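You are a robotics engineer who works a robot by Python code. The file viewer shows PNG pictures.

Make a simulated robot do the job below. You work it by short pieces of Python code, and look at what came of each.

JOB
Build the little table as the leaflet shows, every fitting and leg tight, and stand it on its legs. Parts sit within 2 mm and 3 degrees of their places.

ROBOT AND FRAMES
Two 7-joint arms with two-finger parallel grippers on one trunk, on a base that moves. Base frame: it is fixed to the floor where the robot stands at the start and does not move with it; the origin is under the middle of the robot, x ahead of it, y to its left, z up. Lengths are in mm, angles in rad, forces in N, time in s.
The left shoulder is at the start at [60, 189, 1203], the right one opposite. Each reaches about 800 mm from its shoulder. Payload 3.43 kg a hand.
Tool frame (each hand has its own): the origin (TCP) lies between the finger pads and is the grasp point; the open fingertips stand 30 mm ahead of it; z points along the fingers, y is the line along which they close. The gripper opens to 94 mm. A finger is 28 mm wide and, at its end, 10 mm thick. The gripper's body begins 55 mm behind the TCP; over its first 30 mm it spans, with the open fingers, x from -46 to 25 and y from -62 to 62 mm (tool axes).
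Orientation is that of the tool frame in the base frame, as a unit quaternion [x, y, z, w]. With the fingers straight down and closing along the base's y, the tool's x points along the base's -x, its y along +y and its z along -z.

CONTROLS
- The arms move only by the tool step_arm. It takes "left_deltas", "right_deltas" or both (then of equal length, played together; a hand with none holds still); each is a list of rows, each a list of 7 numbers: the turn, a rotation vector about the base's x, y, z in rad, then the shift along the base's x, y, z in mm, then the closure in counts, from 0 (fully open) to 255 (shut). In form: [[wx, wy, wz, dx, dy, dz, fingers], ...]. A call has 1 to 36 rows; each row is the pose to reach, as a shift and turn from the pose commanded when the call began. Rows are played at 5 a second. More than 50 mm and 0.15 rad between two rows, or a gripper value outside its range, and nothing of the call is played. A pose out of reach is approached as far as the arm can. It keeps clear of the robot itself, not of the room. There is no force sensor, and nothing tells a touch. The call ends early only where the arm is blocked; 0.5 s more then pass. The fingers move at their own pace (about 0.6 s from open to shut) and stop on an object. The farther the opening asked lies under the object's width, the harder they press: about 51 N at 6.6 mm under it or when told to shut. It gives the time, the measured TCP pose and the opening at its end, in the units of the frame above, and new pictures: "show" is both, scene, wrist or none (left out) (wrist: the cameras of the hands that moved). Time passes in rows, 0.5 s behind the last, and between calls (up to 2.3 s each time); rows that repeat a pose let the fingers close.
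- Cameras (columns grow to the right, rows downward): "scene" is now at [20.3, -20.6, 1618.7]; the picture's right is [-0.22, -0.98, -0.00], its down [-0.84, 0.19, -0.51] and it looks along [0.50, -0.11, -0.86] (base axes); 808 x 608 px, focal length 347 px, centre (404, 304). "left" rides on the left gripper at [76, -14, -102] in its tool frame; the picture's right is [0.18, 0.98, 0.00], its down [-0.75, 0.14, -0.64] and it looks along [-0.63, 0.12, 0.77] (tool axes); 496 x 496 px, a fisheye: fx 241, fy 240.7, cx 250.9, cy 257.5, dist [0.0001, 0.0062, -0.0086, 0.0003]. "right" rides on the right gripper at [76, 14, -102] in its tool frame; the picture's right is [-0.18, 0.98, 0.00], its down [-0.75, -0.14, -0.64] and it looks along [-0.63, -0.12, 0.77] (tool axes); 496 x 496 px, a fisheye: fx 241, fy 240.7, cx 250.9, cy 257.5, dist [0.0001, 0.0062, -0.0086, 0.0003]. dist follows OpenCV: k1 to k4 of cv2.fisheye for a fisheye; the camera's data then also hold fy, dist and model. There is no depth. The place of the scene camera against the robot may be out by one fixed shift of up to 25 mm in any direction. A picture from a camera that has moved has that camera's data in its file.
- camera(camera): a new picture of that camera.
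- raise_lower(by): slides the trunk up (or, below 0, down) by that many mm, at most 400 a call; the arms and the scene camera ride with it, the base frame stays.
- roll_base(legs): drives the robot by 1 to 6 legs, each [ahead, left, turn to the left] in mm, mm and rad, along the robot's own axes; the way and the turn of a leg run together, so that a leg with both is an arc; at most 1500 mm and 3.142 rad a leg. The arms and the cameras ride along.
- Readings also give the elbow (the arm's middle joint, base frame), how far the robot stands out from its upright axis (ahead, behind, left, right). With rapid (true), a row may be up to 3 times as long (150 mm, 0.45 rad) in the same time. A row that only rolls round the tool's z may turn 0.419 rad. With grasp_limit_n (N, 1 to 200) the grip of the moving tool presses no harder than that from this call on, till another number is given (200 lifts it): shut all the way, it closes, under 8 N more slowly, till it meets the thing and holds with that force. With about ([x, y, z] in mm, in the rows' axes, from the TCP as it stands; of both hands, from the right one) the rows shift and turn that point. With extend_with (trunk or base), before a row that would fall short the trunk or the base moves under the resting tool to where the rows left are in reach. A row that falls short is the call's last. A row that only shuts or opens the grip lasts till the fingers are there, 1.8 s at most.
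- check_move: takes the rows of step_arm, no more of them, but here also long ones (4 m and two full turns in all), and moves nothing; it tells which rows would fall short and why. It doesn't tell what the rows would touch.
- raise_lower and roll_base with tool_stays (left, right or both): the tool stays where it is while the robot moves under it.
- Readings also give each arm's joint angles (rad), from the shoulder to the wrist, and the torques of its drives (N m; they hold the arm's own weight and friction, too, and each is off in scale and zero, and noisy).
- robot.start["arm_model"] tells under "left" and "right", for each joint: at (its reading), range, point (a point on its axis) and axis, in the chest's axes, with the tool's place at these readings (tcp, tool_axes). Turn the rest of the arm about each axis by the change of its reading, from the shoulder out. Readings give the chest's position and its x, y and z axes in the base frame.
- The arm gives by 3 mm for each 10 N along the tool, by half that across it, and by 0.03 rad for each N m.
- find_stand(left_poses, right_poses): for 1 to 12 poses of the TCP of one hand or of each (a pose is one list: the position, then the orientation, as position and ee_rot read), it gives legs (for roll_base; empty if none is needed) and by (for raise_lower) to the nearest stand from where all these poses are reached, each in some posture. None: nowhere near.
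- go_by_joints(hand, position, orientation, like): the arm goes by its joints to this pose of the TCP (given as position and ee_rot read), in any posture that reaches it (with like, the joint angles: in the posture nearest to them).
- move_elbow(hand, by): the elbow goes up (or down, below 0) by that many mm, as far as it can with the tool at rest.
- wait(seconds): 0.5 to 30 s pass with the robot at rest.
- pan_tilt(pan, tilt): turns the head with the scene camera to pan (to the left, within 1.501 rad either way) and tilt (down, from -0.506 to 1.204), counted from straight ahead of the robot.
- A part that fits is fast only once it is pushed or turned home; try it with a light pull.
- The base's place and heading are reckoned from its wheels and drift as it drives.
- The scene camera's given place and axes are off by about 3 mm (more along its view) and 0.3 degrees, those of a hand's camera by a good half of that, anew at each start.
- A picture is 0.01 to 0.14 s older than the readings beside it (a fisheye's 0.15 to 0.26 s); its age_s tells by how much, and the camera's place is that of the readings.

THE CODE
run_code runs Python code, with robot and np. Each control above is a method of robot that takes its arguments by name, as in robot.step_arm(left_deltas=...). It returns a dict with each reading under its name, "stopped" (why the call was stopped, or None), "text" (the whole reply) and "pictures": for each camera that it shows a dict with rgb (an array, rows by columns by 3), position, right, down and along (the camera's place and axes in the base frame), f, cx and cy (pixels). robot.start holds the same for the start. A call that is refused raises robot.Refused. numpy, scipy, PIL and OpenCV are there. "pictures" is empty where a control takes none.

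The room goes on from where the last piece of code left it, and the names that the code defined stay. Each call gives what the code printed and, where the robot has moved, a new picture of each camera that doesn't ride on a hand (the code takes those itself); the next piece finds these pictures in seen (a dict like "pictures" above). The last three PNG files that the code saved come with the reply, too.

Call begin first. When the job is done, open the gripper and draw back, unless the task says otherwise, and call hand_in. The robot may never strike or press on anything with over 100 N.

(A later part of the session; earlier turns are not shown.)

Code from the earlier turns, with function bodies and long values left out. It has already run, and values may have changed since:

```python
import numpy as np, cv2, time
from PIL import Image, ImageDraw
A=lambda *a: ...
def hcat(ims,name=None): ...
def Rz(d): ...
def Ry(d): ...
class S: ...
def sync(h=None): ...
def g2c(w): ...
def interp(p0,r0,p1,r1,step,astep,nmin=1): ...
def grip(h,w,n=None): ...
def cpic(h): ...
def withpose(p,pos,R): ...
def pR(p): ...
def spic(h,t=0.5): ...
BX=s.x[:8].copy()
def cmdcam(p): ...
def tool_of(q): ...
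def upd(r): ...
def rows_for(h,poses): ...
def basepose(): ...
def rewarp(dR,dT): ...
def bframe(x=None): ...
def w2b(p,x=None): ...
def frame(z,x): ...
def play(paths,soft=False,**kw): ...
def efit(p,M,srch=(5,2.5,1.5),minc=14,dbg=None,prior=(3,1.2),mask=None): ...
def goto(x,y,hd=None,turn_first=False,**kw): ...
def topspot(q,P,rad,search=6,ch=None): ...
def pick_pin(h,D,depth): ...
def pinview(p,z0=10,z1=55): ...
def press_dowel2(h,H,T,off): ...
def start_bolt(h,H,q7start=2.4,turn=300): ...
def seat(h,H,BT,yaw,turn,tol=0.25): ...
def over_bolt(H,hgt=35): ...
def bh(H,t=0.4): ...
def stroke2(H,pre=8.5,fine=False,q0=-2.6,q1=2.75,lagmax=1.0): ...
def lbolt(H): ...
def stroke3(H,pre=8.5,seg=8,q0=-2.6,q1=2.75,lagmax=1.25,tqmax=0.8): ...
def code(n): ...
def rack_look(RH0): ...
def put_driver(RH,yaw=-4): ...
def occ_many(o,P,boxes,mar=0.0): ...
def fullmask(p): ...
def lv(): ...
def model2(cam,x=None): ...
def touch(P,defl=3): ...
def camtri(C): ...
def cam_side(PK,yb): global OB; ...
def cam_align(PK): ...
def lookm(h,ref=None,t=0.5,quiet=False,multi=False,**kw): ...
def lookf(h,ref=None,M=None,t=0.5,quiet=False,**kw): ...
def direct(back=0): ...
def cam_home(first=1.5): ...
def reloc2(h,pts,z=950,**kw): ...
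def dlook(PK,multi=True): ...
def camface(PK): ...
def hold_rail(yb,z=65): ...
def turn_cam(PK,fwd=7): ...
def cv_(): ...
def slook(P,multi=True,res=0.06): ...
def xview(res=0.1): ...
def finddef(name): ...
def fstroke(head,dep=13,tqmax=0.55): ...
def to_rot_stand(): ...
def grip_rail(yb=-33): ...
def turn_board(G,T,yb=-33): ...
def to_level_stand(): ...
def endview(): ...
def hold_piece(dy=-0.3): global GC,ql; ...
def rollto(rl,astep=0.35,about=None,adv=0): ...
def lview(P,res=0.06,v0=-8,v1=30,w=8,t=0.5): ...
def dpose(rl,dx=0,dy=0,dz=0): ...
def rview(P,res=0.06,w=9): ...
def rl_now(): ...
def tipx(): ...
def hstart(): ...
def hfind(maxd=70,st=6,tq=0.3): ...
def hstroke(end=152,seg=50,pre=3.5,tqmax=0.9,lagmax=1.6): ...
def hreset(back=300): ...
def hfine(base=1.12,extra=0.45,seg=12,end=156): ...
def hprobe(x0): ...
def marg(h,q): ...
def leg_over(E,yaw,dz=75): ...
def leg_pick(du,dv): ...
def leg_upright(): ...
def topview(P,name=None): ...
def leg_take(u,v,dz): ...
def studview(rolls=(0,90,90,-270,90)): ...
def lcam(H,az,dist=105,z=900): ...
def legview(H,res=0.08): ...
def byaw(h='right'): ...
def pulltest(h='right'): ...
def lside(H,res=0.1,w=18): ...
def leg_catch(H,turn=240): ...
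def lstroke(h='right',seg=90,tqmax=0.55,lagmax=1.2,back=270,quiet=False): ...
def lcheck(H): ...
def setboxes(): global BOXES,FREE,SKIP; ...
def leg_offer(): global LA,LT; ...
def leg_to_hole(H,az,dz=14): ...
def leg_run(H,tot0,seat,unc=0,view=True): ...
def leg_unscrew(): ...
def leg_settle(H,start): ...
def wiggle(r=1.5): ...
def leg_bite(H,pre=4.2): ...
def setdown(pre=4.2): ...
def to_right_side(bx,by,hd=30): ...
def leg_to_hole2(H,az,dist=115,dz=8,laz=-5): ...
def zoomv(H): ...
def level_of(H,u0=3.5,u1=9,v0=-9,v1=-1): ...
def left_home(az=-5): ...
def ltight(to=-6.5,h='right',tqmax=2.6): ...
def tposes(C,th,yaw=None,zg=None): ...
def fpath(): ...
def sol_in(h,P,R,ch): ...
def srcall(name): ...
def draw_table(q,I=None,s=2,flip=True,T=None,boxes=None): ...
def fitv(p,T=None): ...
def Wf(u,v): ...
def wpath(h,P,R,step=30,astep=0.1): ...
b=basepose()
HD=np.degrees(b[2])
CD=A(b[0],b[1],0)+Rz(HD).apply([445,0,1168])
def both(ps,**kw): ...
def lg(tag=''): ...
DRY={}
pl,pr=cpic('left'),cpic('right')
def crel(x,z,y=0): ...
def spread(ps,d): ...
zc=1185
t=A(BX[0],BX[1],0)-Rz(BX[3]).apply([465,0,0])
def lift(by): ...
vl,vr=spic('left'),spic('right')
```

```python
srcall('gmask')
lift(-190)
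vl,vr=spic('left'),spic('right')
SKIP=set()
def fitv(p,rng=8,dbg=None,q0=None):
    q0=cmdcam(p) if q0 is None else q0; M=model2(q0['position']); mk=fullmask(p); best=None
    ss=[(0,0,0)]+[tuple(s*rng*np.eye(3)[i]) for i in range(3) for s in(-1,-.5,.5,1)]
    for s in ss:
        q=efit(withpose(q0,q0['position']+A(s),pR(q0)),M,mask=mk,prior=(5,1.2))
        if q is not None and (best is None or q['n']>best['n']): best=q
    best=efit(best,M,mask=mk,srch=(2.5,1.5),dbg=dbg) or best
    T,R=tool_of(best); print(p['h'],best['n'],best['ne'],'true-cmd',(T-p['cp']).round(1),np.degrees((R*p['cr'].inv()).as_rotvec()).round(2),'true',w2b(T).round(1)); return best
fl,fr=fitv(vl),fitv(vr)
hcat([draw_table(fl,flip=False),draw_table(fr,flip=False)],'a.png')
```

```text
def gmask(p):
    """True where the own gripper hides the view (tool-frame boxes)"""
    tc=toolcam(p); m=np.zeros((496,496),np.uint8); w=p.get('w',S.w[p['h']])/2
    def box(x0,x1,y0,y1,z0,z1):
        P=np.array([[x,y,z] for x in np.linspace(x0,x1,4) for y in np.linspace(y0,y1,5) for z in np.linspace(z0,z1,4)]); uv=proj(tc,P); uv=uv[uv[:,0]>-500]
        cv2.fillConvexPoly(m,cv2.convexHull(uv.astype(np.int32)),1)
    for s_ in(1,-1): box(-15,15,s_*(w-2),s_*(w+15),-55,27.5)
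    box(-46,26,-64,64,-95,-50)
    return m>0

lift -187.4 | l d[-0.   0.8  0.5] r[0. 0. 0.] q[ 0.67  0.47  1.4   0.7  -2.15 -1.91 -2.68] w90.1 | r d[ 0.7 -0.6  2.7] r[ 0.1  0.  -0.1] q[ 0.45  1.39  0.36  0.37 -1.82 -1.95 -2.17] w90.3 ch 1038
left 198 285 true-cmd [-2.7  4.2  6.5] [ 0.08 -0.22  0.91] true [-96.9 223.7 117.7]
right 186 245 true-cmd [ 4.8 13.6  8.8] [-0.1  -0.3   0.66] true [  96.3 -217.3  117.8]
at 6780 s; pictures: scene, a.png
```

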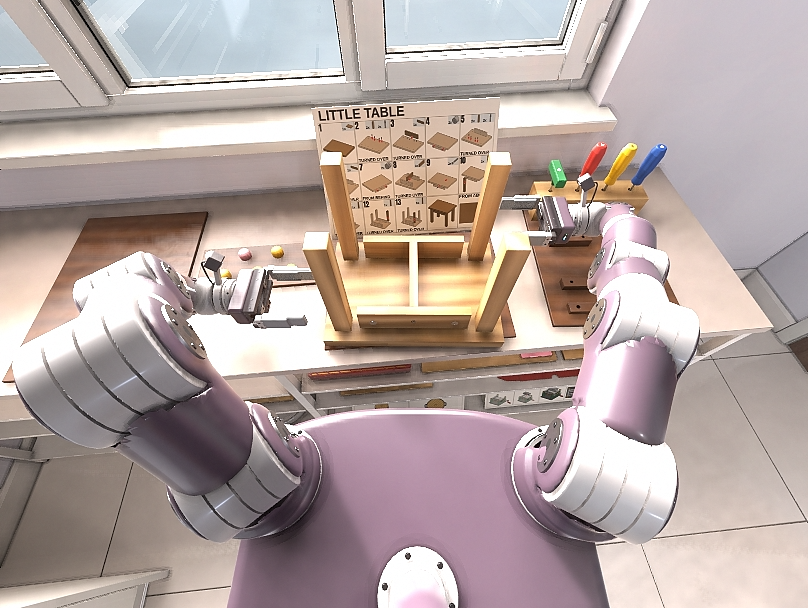

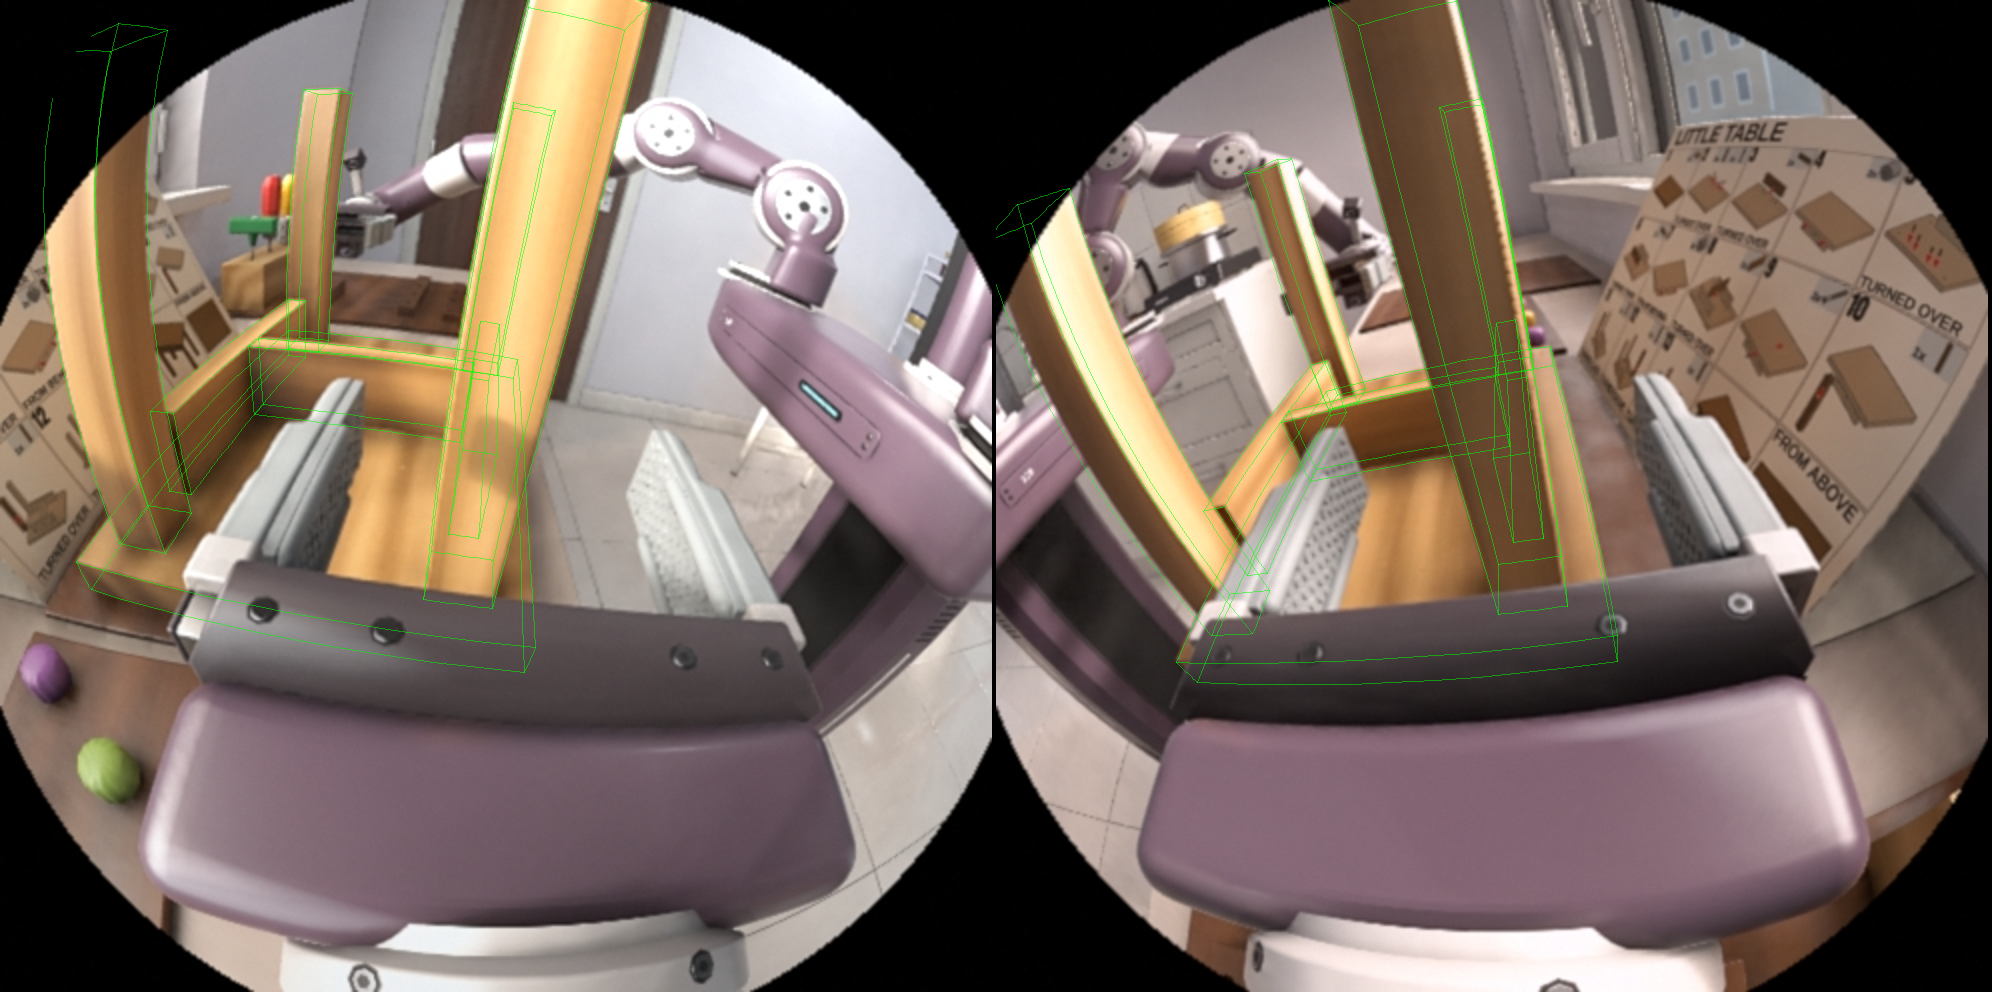

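```python
def recentre(fs):
    Ts=[tool_of(q) for q in fs]; yw=np.mean([np.degrees((R*q['cr'].inv()).as_rotvec()[2]) for (T,R),q in zip(Ts,fs)])
    dR=Rz(yw); dT=np.mean([T-dR.apply(q['cp']) for (T,R),q in zip(Ts,fs)],0); rewarp(dR,dT); print('yaw',round(yw,2),'base',basepose())
recentre([fl,fr])
def gp(zg,d=0,yl=0.5,yr=-2.0):
    ps=tposes(A(BX[0],BX[1],BX[2]+zg),0); ps={'left':(ps['left'][0],Rz(yl)*ps['left'][1]),'right':(ps['right'][0],Rz(yr)*ps['right'][1])}
    return spread(ps,d)
def bmv(ps,step=15,astep=0.06,**kw):
    n=max(len(interp(S.cp[h],S.cr[h],ps[h][0],ps[h][1],step,astep)) for h in ps)
    return play({h:interp(S.cp[h],S.cr[h],ps[h][0],ps[h][1],step,astep,n) for h in ps},**kw)
bmv(gp(117,45)); bmv(gp(117,10)); lg()
lift(-35)
vl,vr=spic('left'),spic('right'); fl,fr=fitv(vl,5),fitv(vr,5)
hcat([draw_table(fl,flip=False),draw_table(fr,flip=False)],'a.png')
```

```text
yaw 0.79 base [ 107.834 -216.905   -0.053]
 | l d[-1.  -0.2 -0.4] r[ 0.2 -0.  -0.2] q[ 0.52  0.37  1.49  0.83 -2.03 -1.78 -2.74] w90.1 | r d[-0.1 -1.6  1.5] r[ 0.  -0.1 -0.3] q[ 0.35  1.17  0.61  0.51 -1.78 -1.81 -2.32] w90.3 ch 1045
lift -31.7 | l d[ 0.1 -0.1  0.6] r[ 0.   0.  -0.3] q[ 0.52  0.38  1.49  0.82 -2.03 -1.78 -2.74] w90.1 | r d[ 0.1 -1.7  2.6] r[ 0.1 -0.  -0.4] q[ 0.35  1.18  0.6   0.51 -1.78 -1.81 -2.32] w90.3 ch 1013
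left 153 215 true-cmd [-0.5 -2.8 -1.8] [-0.26  0.15  0.07] true [-95.1 156.2  80.2]
right 142 209 true-cmd [1.2 2.  0.1] [ 0.01 -0.32  0.17] true [  95.3 -157.    82.1]
at 6784 s; pictures: scene, a.png
```

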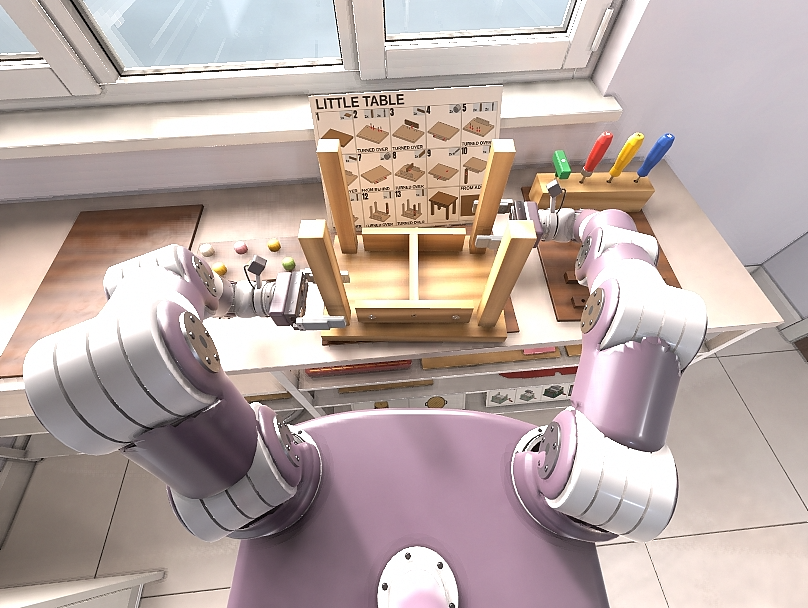

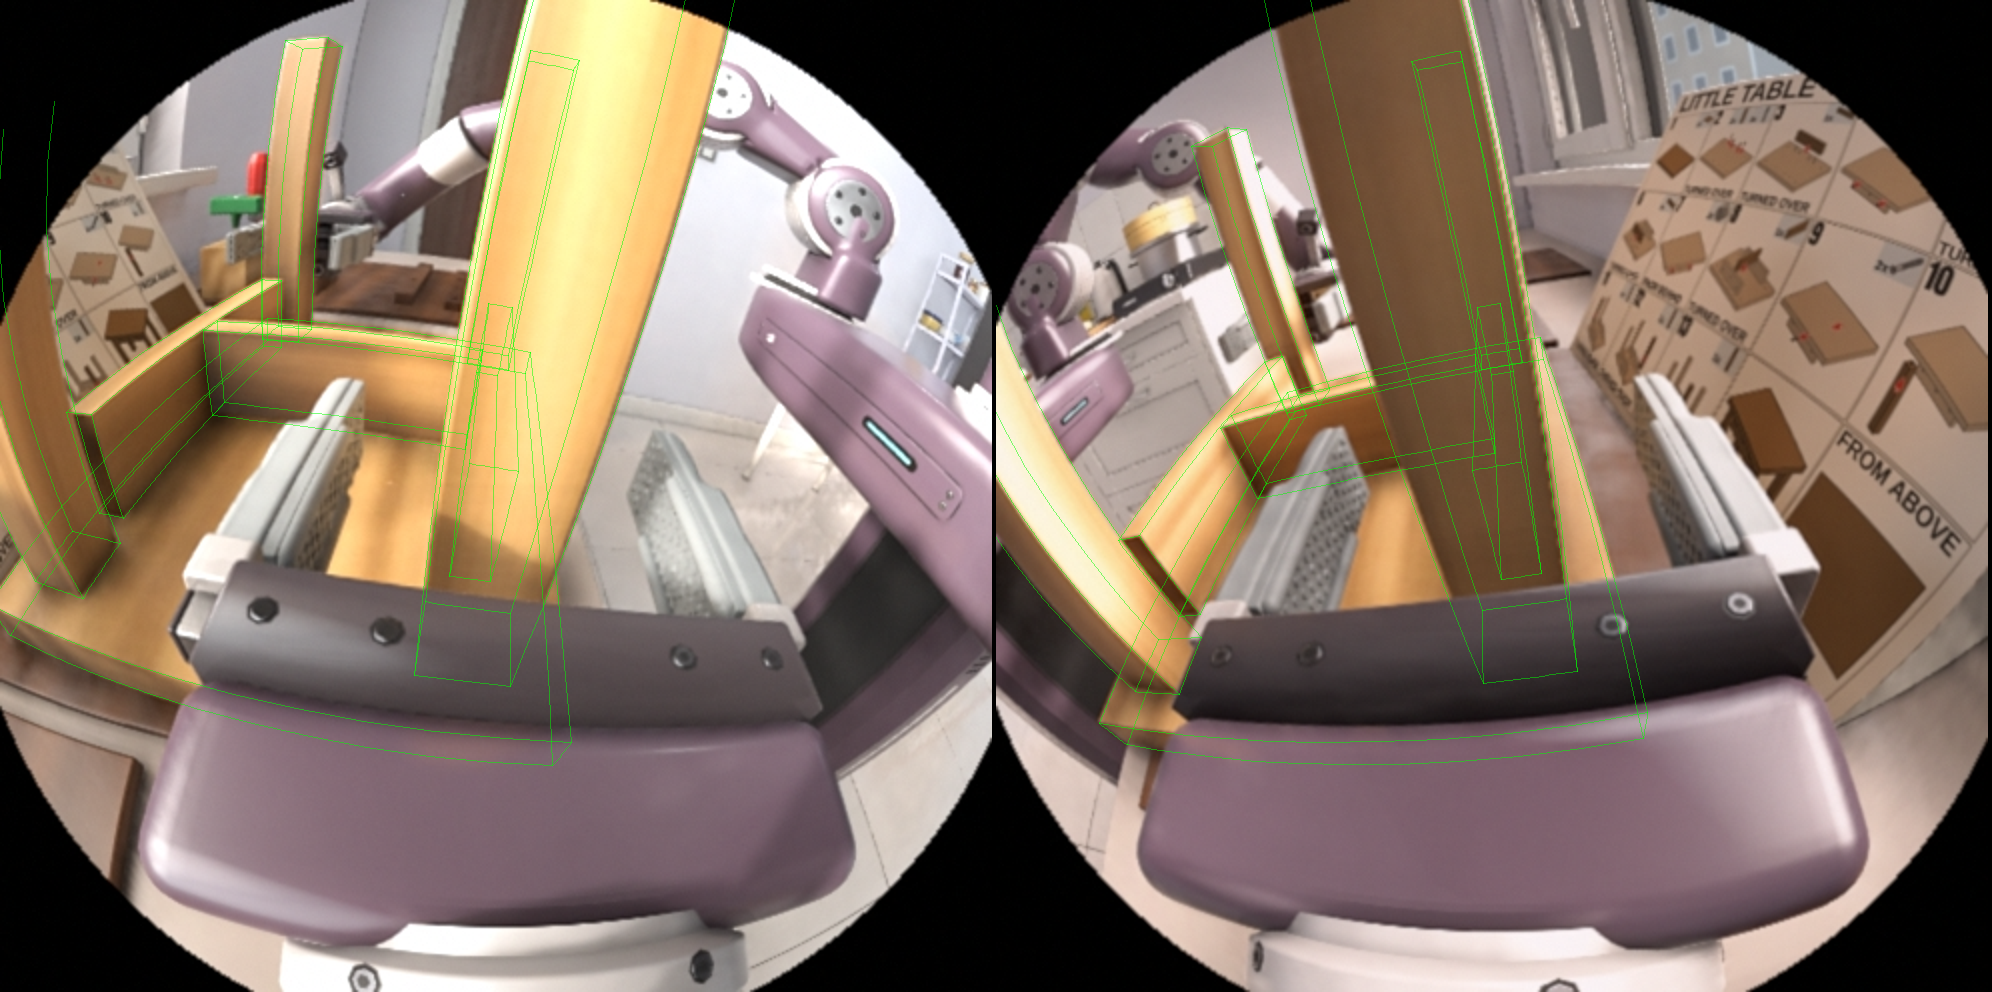

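```python
for q in(fl,fr):
    T,R=tool_of(q); S.cp[q['h']]=T
bmv(gp(62,-2),step=8)
grip('left',55); grip('right',55)
vl,vr=spic('left'),spic('right'); fl,fr=fitv(vl,3),fitv(vr,3)
REF={h:(S.cp[h]-S.pos[h],S.tq[h].copy(),(S.cr[h].inv()*S.rot[h]).as_rotvec()) for h in S.cp}
def avg(n=4):
    D={h:[] for h in S.cp}
    for i in range(n):
        upd(robot.wait(seconds=0.5))
        for h in S.cp: D[h].append(np.r_[S.pos[h]-S.cp[h],np.degrees((S.cr[h].inv()*S.rot[h]).as_rotvec()),S.tq[h]])
    return {h:np.mean(D[h],0) for h in D}
R0=avg(2); print(R0)
hcat([draw_table(fl,flip=False),draw_table(fr,flip=False)],'a.png')
```

```text
left 137 181 true-cmd [0.2 0.1 0.8] [-0.22  0.03  0.04] true [-94.3 147.2  62.8]
right 135 197 true-cmd [ 0.5 -0.1  0.1] [ 0.1  -0.18  0.31] true [  95.1 -147.1   62.1]
{'left': array([ 0.374,  2.637,  2.645,  0.005,  0.091, -0.003, -0.03 , -7.28 , -4.965, -2.965,  0.34 , -1.02 ,  0.03 ]), 'right': array([ -2.441,  -3.312,   3.695,   0.113,  -0.057,  -0.289,   0.745, -18.54 ,  -7.34 ,  -3.905,   0.52 ,  -0.965,   0.05 ])}
at 6788 s; pictures: scene, a.png
```

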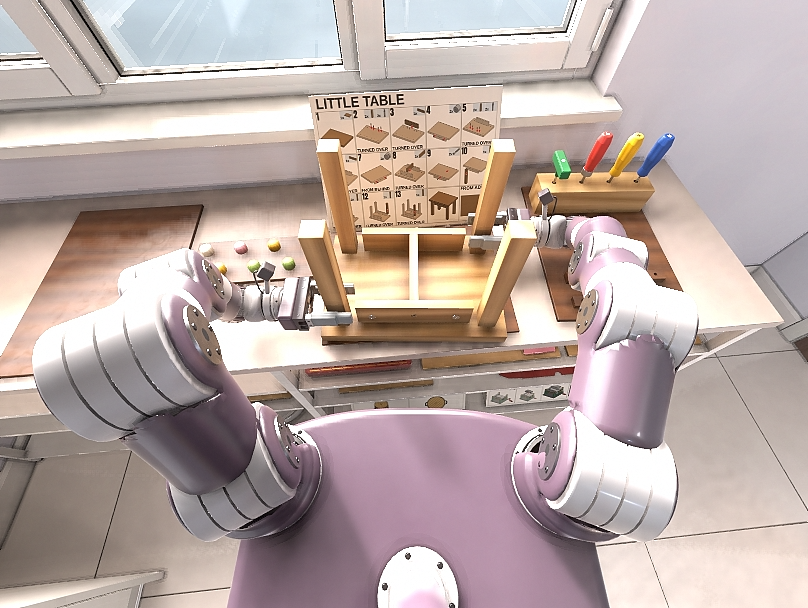

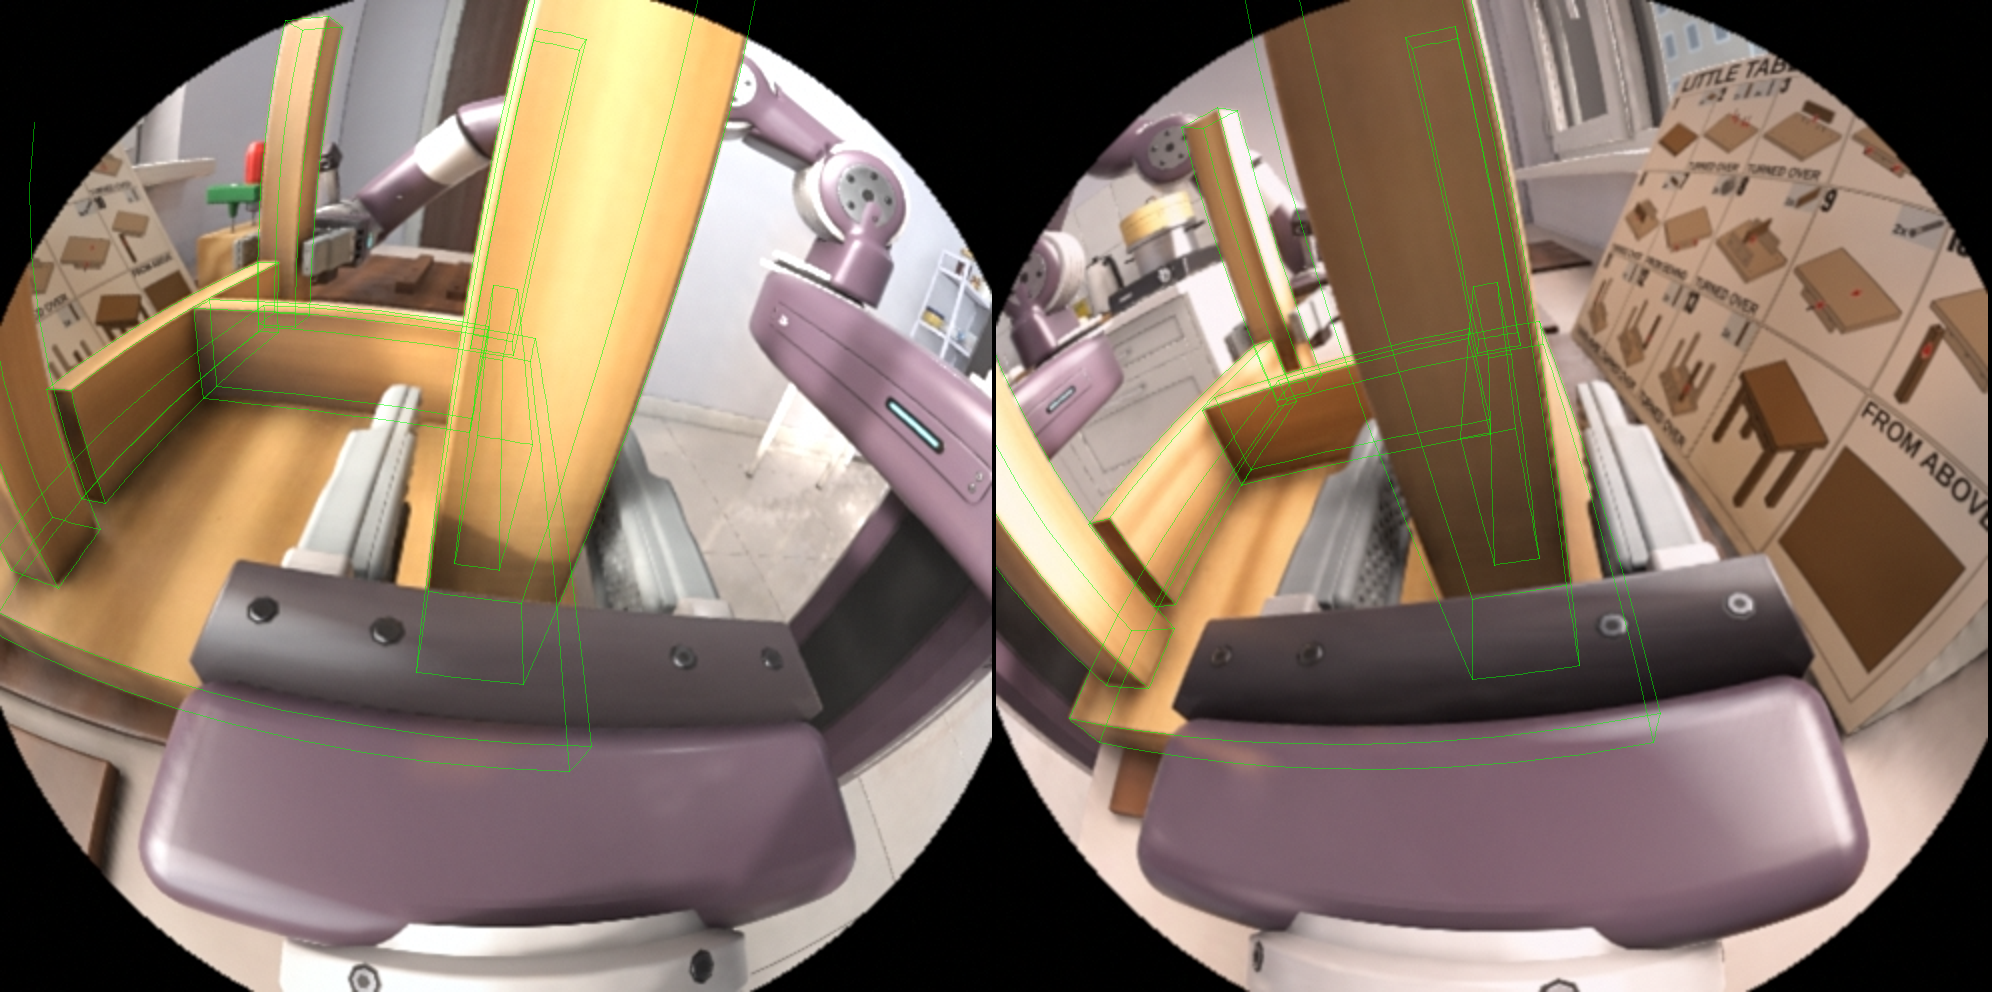

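```python
def dv(tag='',n=2):
    D=avg(n); print(tag,' || '.join('%s dp%s dr%s dtq%s w%.1f'%(h[0],(D[h]-R0[h])[:3].round(1),(D[h]-R0[h])[3:6].round(2),(D[h]-R0[h])[6:].round(2),S.w[h]) for h in D)); return D
bmv(gp(62,-2,0.1,-2.4),step=8); R0=avg(2)
def grip2(w,n=None):
    kw={} if n is None else dict(grasp_limit_n=n)
    play({h:[(S.cp[h],S.cr[h],g2c(w))] for h in('left','right')},**kw)
grip2(0,18); dv('soft')
grip2(0,200); dv('full')
vl,vr=spic('left'),spic('right'); fl,fr=fitv(vl,3),fitv(vr,3)
hcat([draw_table(fl,flip=False),draw_table(fr,flip=False)],'a.png')
```

```text
soft l dp[-0.4  0.  -0.1] dr[ 0.02 -0.01  0.24] dtq[ 0.1  -0.07 -0.04 -0.06  0.   -0.23  0.04] w40.3 || r dp[ 2.9 -0.5 -2.1] dr[0.15 0.02 0.22] dtq[ 0.02 -0.05  0.26  0.16 -0.01  0.13  0.03] w40.2
full l dp[-0.4  0.  -0.1] dr[ 0.14 -0.1   0.15] dtq[ 0.01  0.14 -0.23 -0.19  0.11 -0.19  0.04] w39.8 || r dp[ 2.9 -0.5 -2.1] dr[ 0.07 -0.02  0.15] dtq[ 0.12  0.22  0.69  0.44 -0.11 -0.14  0.01] w40.1
left 127 174 true-cmd [-0.1 -0.   1. ] [-0.18 -0.05 -0.02] true [-94.6 147.   63. ]
right 121 185 true-cmd [ 1.  -0.1 -0.1] [0.12 0.06 0.41] true [  95.6 -147.2   61.9]
at 6795 s; pictures: scene, a.png
```

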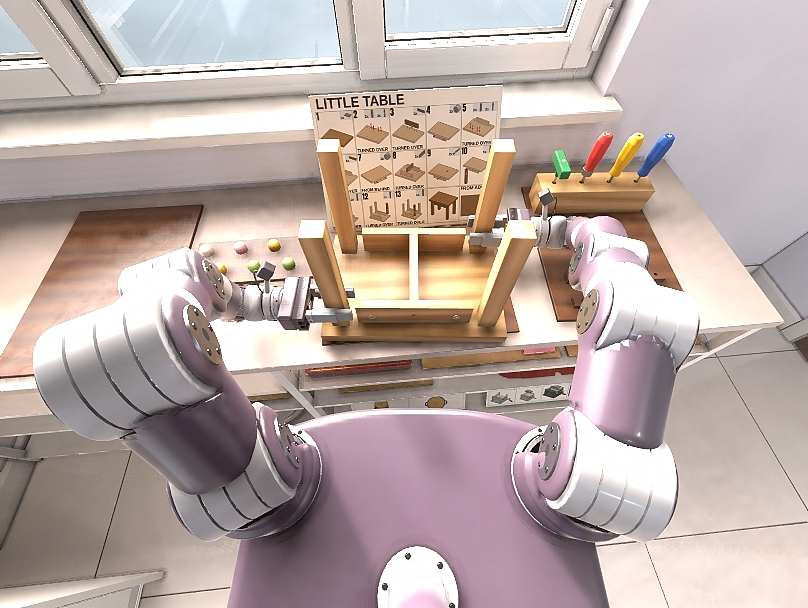

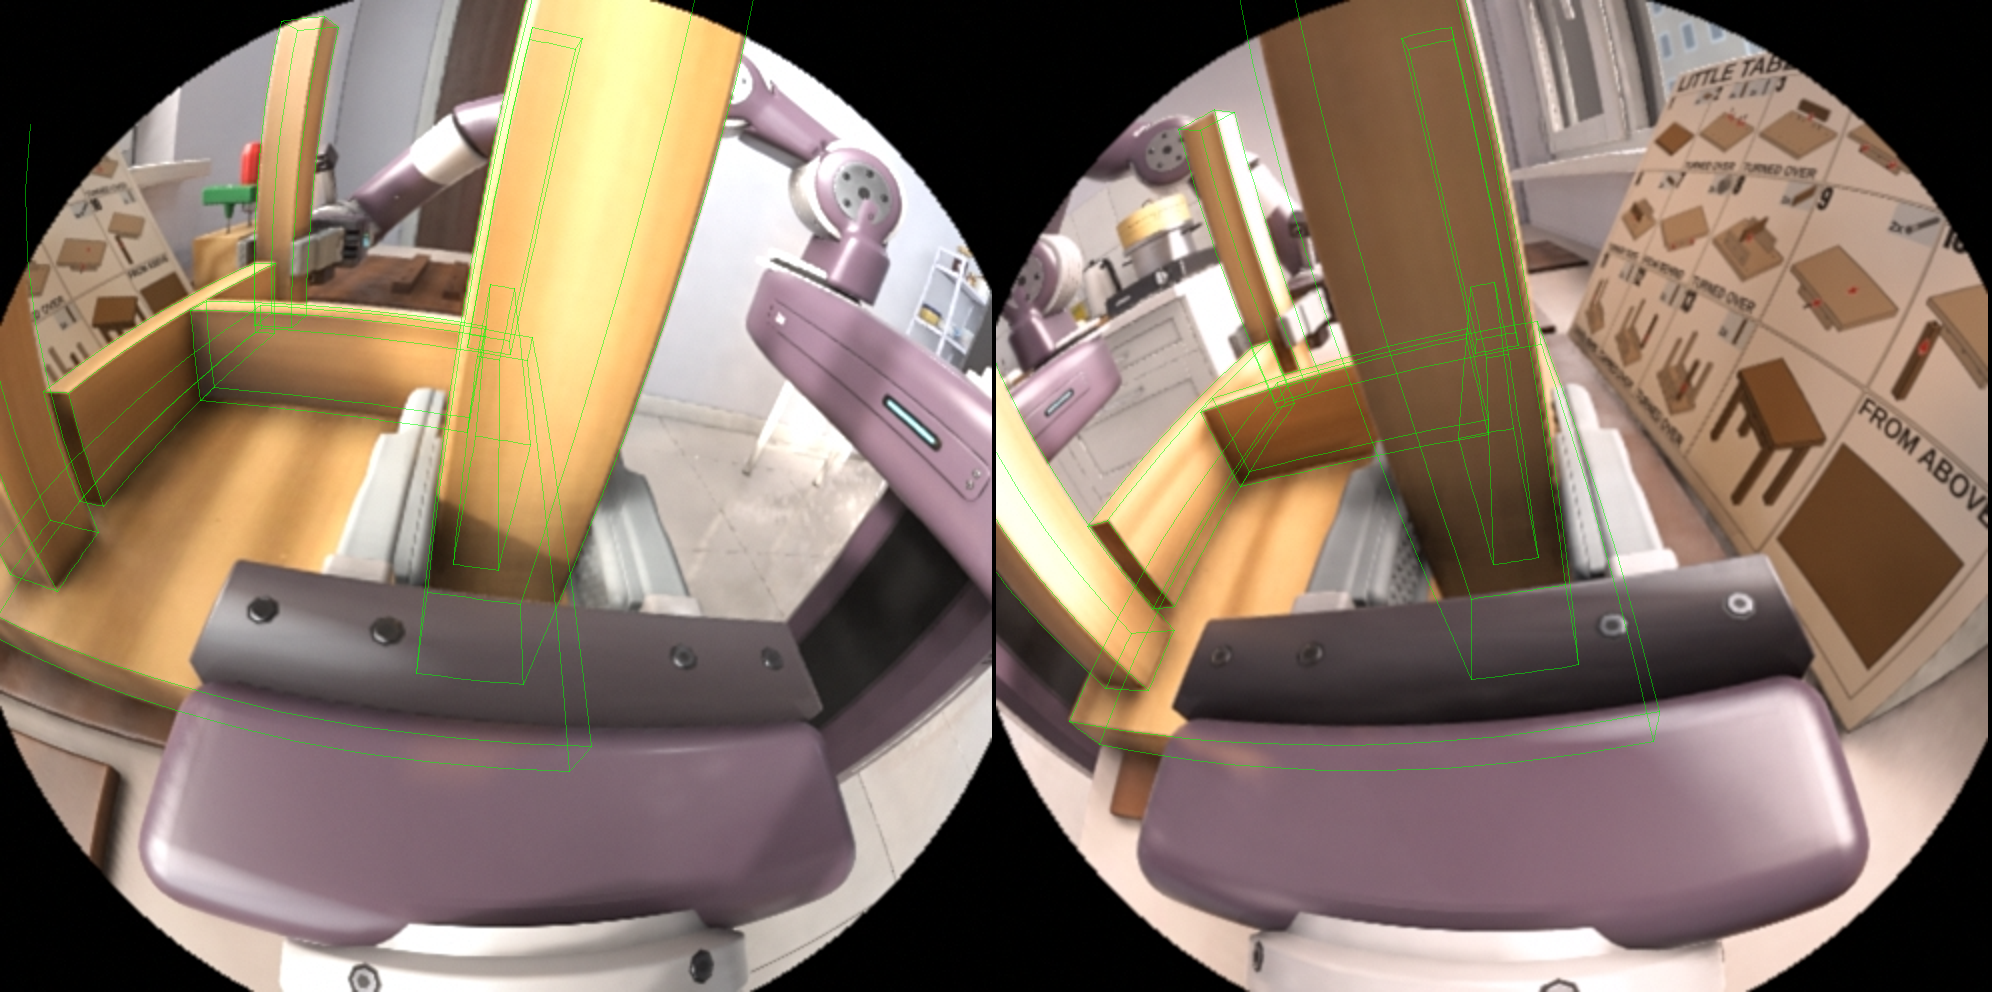

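```python
bmv(gp(62,-2,-0.5,-3.0),step=8); dv('bias')
CG=A(BX[0],BX[1],BX[2]+62); RG=Rz(BX[3])
HOLD={h:(RG.inv().apply(S.cp[h]-CG),RG.inv()*S.cr[h]) for h in S.cp}
def hp(C,th,yaw=None):
    T=Rz(BX[3] if yaw is None else yaw)*Ry(th)
    return {h:(A(C)+T.apply(p),T*r) for h,(p,r) in HOLD.items()}
def tframe(C,th,yaw=None):
    T=Rz(BX[3] if yaw is None else yaw)*Ry(th); return A(C)-T.apply([0,0,62]),T
both([hp(CG+A(0,0,z),0) for z in np.arange(2,21,2)]); dv('lift20'); lg()
def held_look(C,th,yaw=None,name='a.png',fit=True):
    global bframe
    T=tframe(C,th,yaw); b0=bframe; out=[]; res={}
    bframe=lambda x=None: T
    try:
        for h in('left','right'):
            p=spic(h) if h=='left' else cpic(h); q=cmdcam(p)
            if fit:
                M=model2(q['position']); q=efit(q,M,mask=fullmask(p),srch=(6,3,1.5),prior=(5,2)) or q
                P,R=tool_of(q); res[h]=(T[1].inv().apply(P-T[0]),T[1].inv()*R)
                print(h,q.get('n'),q.get('ne'),'in table frame',res[h][0].round(1),'rot vs nominal',np.degrees((res[h][1]*frame([0,-1 if h=='left' else 1,0],[0,0,1]).inv()).as_rotvec()).round(2))
            out.append(draw_table(q,flip=False,T=T))
    finally: bframe=b0
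    hcat(out,name); return res
_=held_look(CG+A(0,0,20),0)
```

```text
bias l dp[-0.3  0.  -0.1] dr[ 0.6  -0.1   0.15] dtq[-0.04 -0.66 -0.42 -0.25  0.1   0.05  0.09] w39.8 || r dp[ 2.7 -0.4 -2.1] dr[0.62 0.   0.09] dtq[ 0.02  0.2   0.59  0.42 -0.12 -0.21  0.  ] w40.1
lift20 l dp[ 1.3  0.9 -1.3] dr[ 0.36 -0.09  0.09] dtq[-1.01 -2.8  -2.45 -0.7   1.19 -3.12  0.01] w39.8 || r dp[ 3.2 -1.1 -2.8] dr[0.53 0.   0.36] dtq[-1.21 -7.43 -5.02 -2.58  2.66 -2.08 -0.03] w40.1
 | l d[1.9 3.5 1.4] r[ 0.2  0.  -0. ] q[ 0.49  0.36  1.5   0.83 -2.02 -1.78 -2.74] w39.8 | r d[ 0.6 -4.5  0.7] r[ 0.5 -0.   0.1] q[ 0.34  1.13  0.65  0.53 -1.77 -1.78 -2.34] w40.1 ch 1012
left 122 180 in table frame [-94.6 147.   62.9] rot vs nominal [-0.17 -0.08  0.04]
right 111 186 in table frame [  94.8 -146.8   61.2] rot vs nominal [ 0.18  0.16 -2.21]
at 6800 s; pictures: scene, a.png
```

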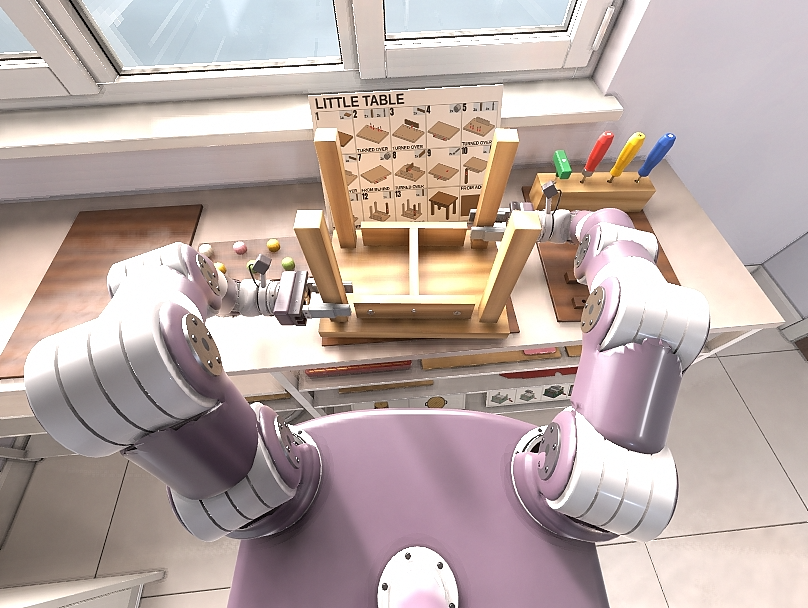

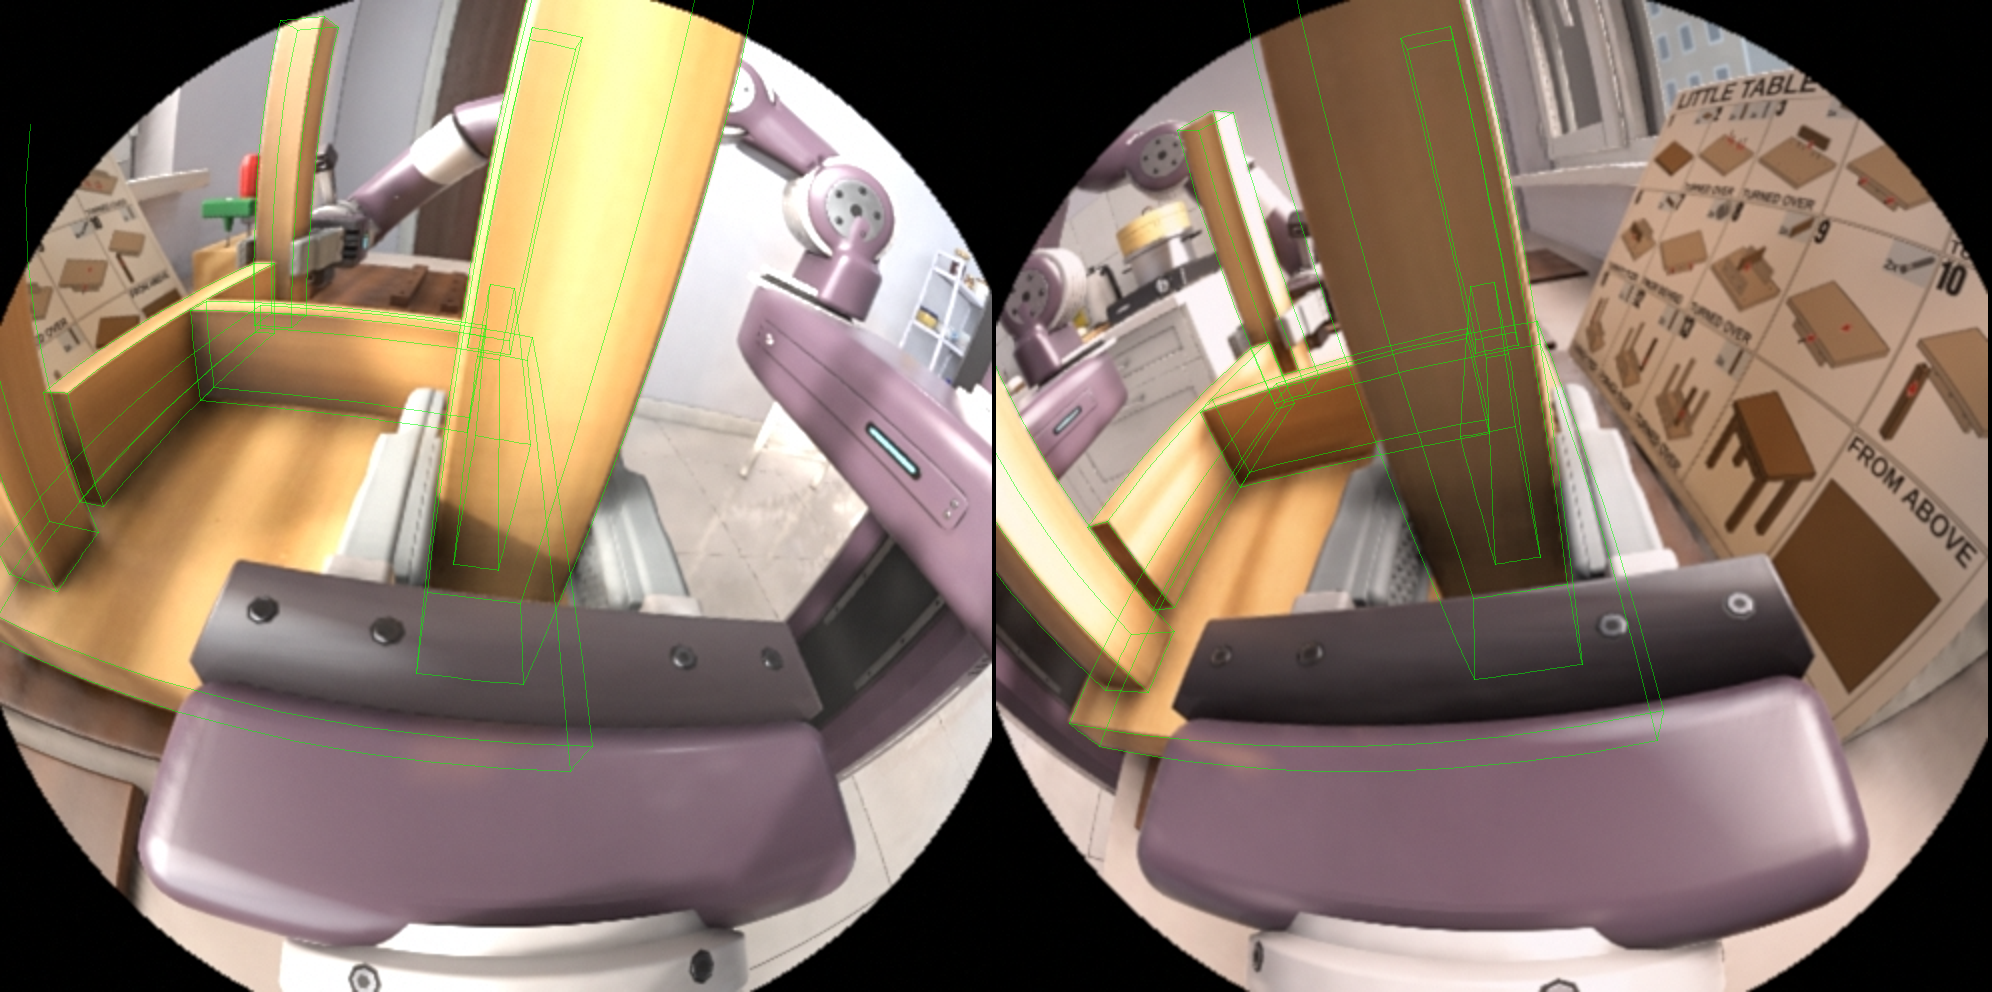

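```python
CC=CG+A(0,0,20)
def tlift(by):
    global CC
    z0=S.last['chest position'][2]; p0=np.mean([S.pos[h][2] for h in S.pos]); upd(robot.raise_lower(by=float(by))); dz=S.last['chest position'][2]-z0
    for h in S.cp: S.cp[h]=S.cp[h]+A(0,0,dz)
    CC=CC+A(0,0,dz); lg('lift %.1f / %.1f'%(dz,np.mean([S.pos[h][2] for h in S.pos])-p0))
tlift(60); tlift(150); print(CC)
dv('up'); _=held_look(CC,0)
```

```text
lift 56.5 / 59.6 | l d[1.4 2.1 4.4] r[0.5 0.1 0. ] q[ 0.49  0.35  1.5   0.85 -2.02 -1.78 -2.74] w39.8 | r d[ 0.2 -4.   3.9] r[ 0.4 -0.1  0.1] q[ 0.34  1.12  0.65  0.55 -1.77 -1.78 -2.34] w40.1 ch 1068
lift 147.9 / 150.0 | l d[1.7 2.5 6.7] r[ 0.6  0.1 -0. ] q[ 0.49  0.34  1.48  0.88 -2.02 -1.78 -2.75] w39.8 | r d[ 0.8 -2.6  5.8] r[ 0.5 -0.1  0. ] q[ 0.34  1.11  0.65  0.56 -1.77 -1.78 -2.35] w40.1 ch 1216
[ 568.526 -239.509 1061.9  ]
up l dp[ 0.8 -0.2  4.4] dr[0.47 0.   0.09] dtq[-0.93 -2.84 -2.5  -0.49  1.11 -3.1   0.04] w39.8 || r dp[3.  0.9 2.7] dr[ 0.55 -0.05  0.34] dtq[-1.05 -8.11 -4.94 -2.23  2.7  -2.13 -0.08] w40.1
left 121 171 in table frame [-94.5 147.2  62.8] rot vs nominal [-0.24 -0.12 -0.03]
right 121 186 in table frame [  94.7 -146.5   61.2] rot vs nominal [ 0.09  0.21 -2.28]
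at 6806 s; pictures: scene, a.png
```

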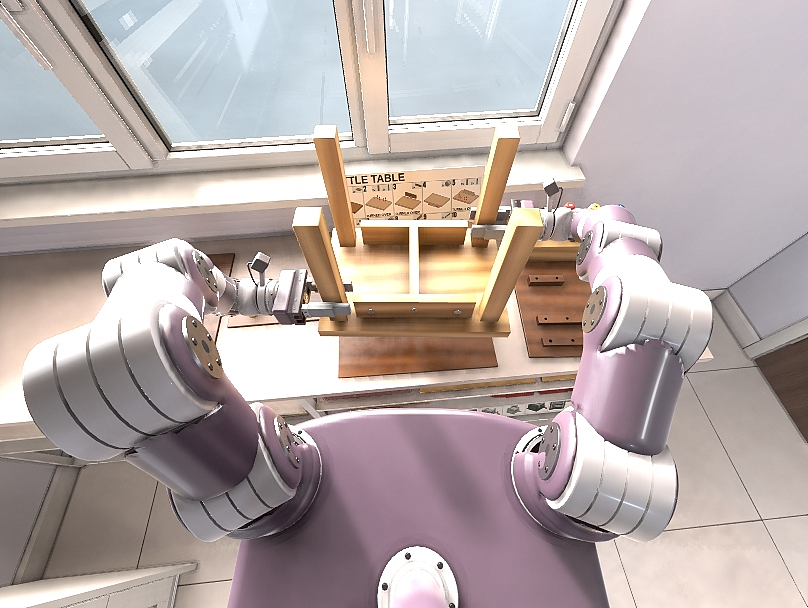

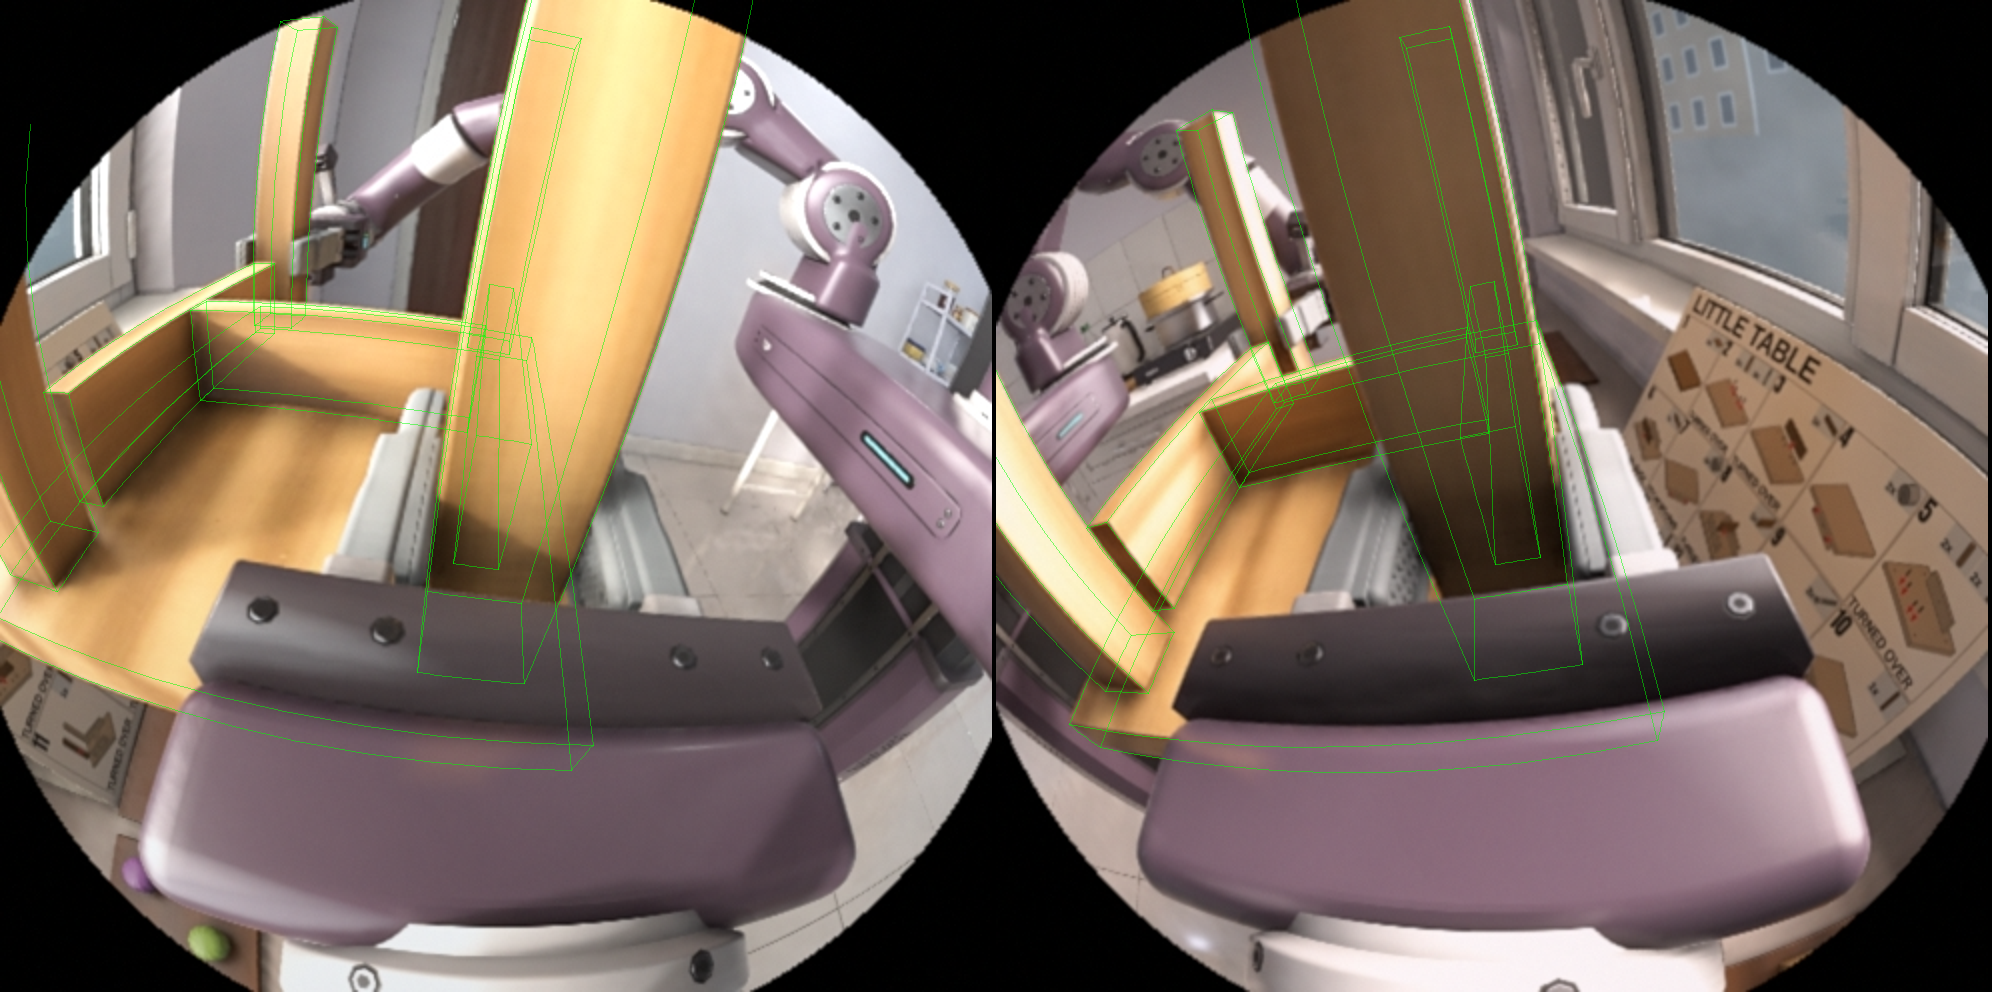

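```python
for h in S.cp: S.cp[h]=S.cp[h]+A(0,0,5.6)
CC=CC+A(0,0,5.6); C1=CC.copy()
def cth(t): return C1+Rz(BX[3]).apply([np.interp(t,[0,45,180],[0,-18,-18]),0,0])
ps=[hp(cth(t),t) for t in range(10,181,10)]
print(robot.check_move(**{h+'_deltas':rows_for(h,[p[h] for p in ps]) for h in('left','right')})['text'][:700])
def swing_to(t0,t1,n=30):
    s=np.linspace(0,1,n+1)[1:]; s=s*s*(3-2*s)
    both([hp(cth(t),t) for t in t0+(t1-t0)*s]); dv('th %g'%t1,1); lg()
swing_to(0,15,14); swing_to(15,45,24); _=held_look(cth(45),45)
```

```text
every row is in reach
th 15 l dp[ 2.1 -0.8 -1. ] dr[ 0.2  -0.21  0.39] dtq[-1.1  -2.37 -3.02 -0.77  1.11 -3.16  0.21] w39.8 || r dp[ 3.  -1.6 -1.9] dr[ 0.26  0.18 -0.  ] dtq[-1.33 -7.28 -4.86 -2.22  2.26 -2.13 -0.06] w40.1
 | l d[2.7 1.8 1.9] r[ 0.2 -0.1  0.3] q[ 0.49  0.25  1.44  0.99 -2.02 -1.78 -2.48] w39.8 | r d[ 0.4 -5.   1.7] r[ 0.2  0.2 -0.2] q[ 0.34  1.14  0.63  0.61 -1.8  -1.77 -2.15] w40.1 ch 1216
th 45 l dp[ 1.5  0.1 -1.8] dr[ 0.38 -0.19  0.34] dtq[-0.64 -2.78 -3.9  -1.36  1.87 -3.2   0.25] w39.8 || r dp[ 3.  -0.3 -1.2] dr[ 0.22  0.21 -0.16] dtq[-1.04 -5.46 -2.97 -0.44  1.29 -2.68  0.13] w40.1
 | l d[2.1 2.7 1.1] r[ 0.4 -0.1  0.2] q[ 0.48  0.2   1.3   1.13 -2.   -1.8  -1.9 ] w39.8 | r d[ 0.4 -3.7  2.5] r[ 0.2  0.2 -0.4] q[ 0.37  1.16  0.66  0.73 -1.86 -1.73 -1.8 ] w40.1 ch 1216
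left 111 174 in table frame [-94.6 146.7  63.6] rot vs nominal [ 0.05  0.13 -0.01]
right 155 198 in table frame [  95.4 -147.5   62.5] rot vs nominal [ 0.02  0.02 -2.41]
at 6816 s; pictures: scene, a.png
```

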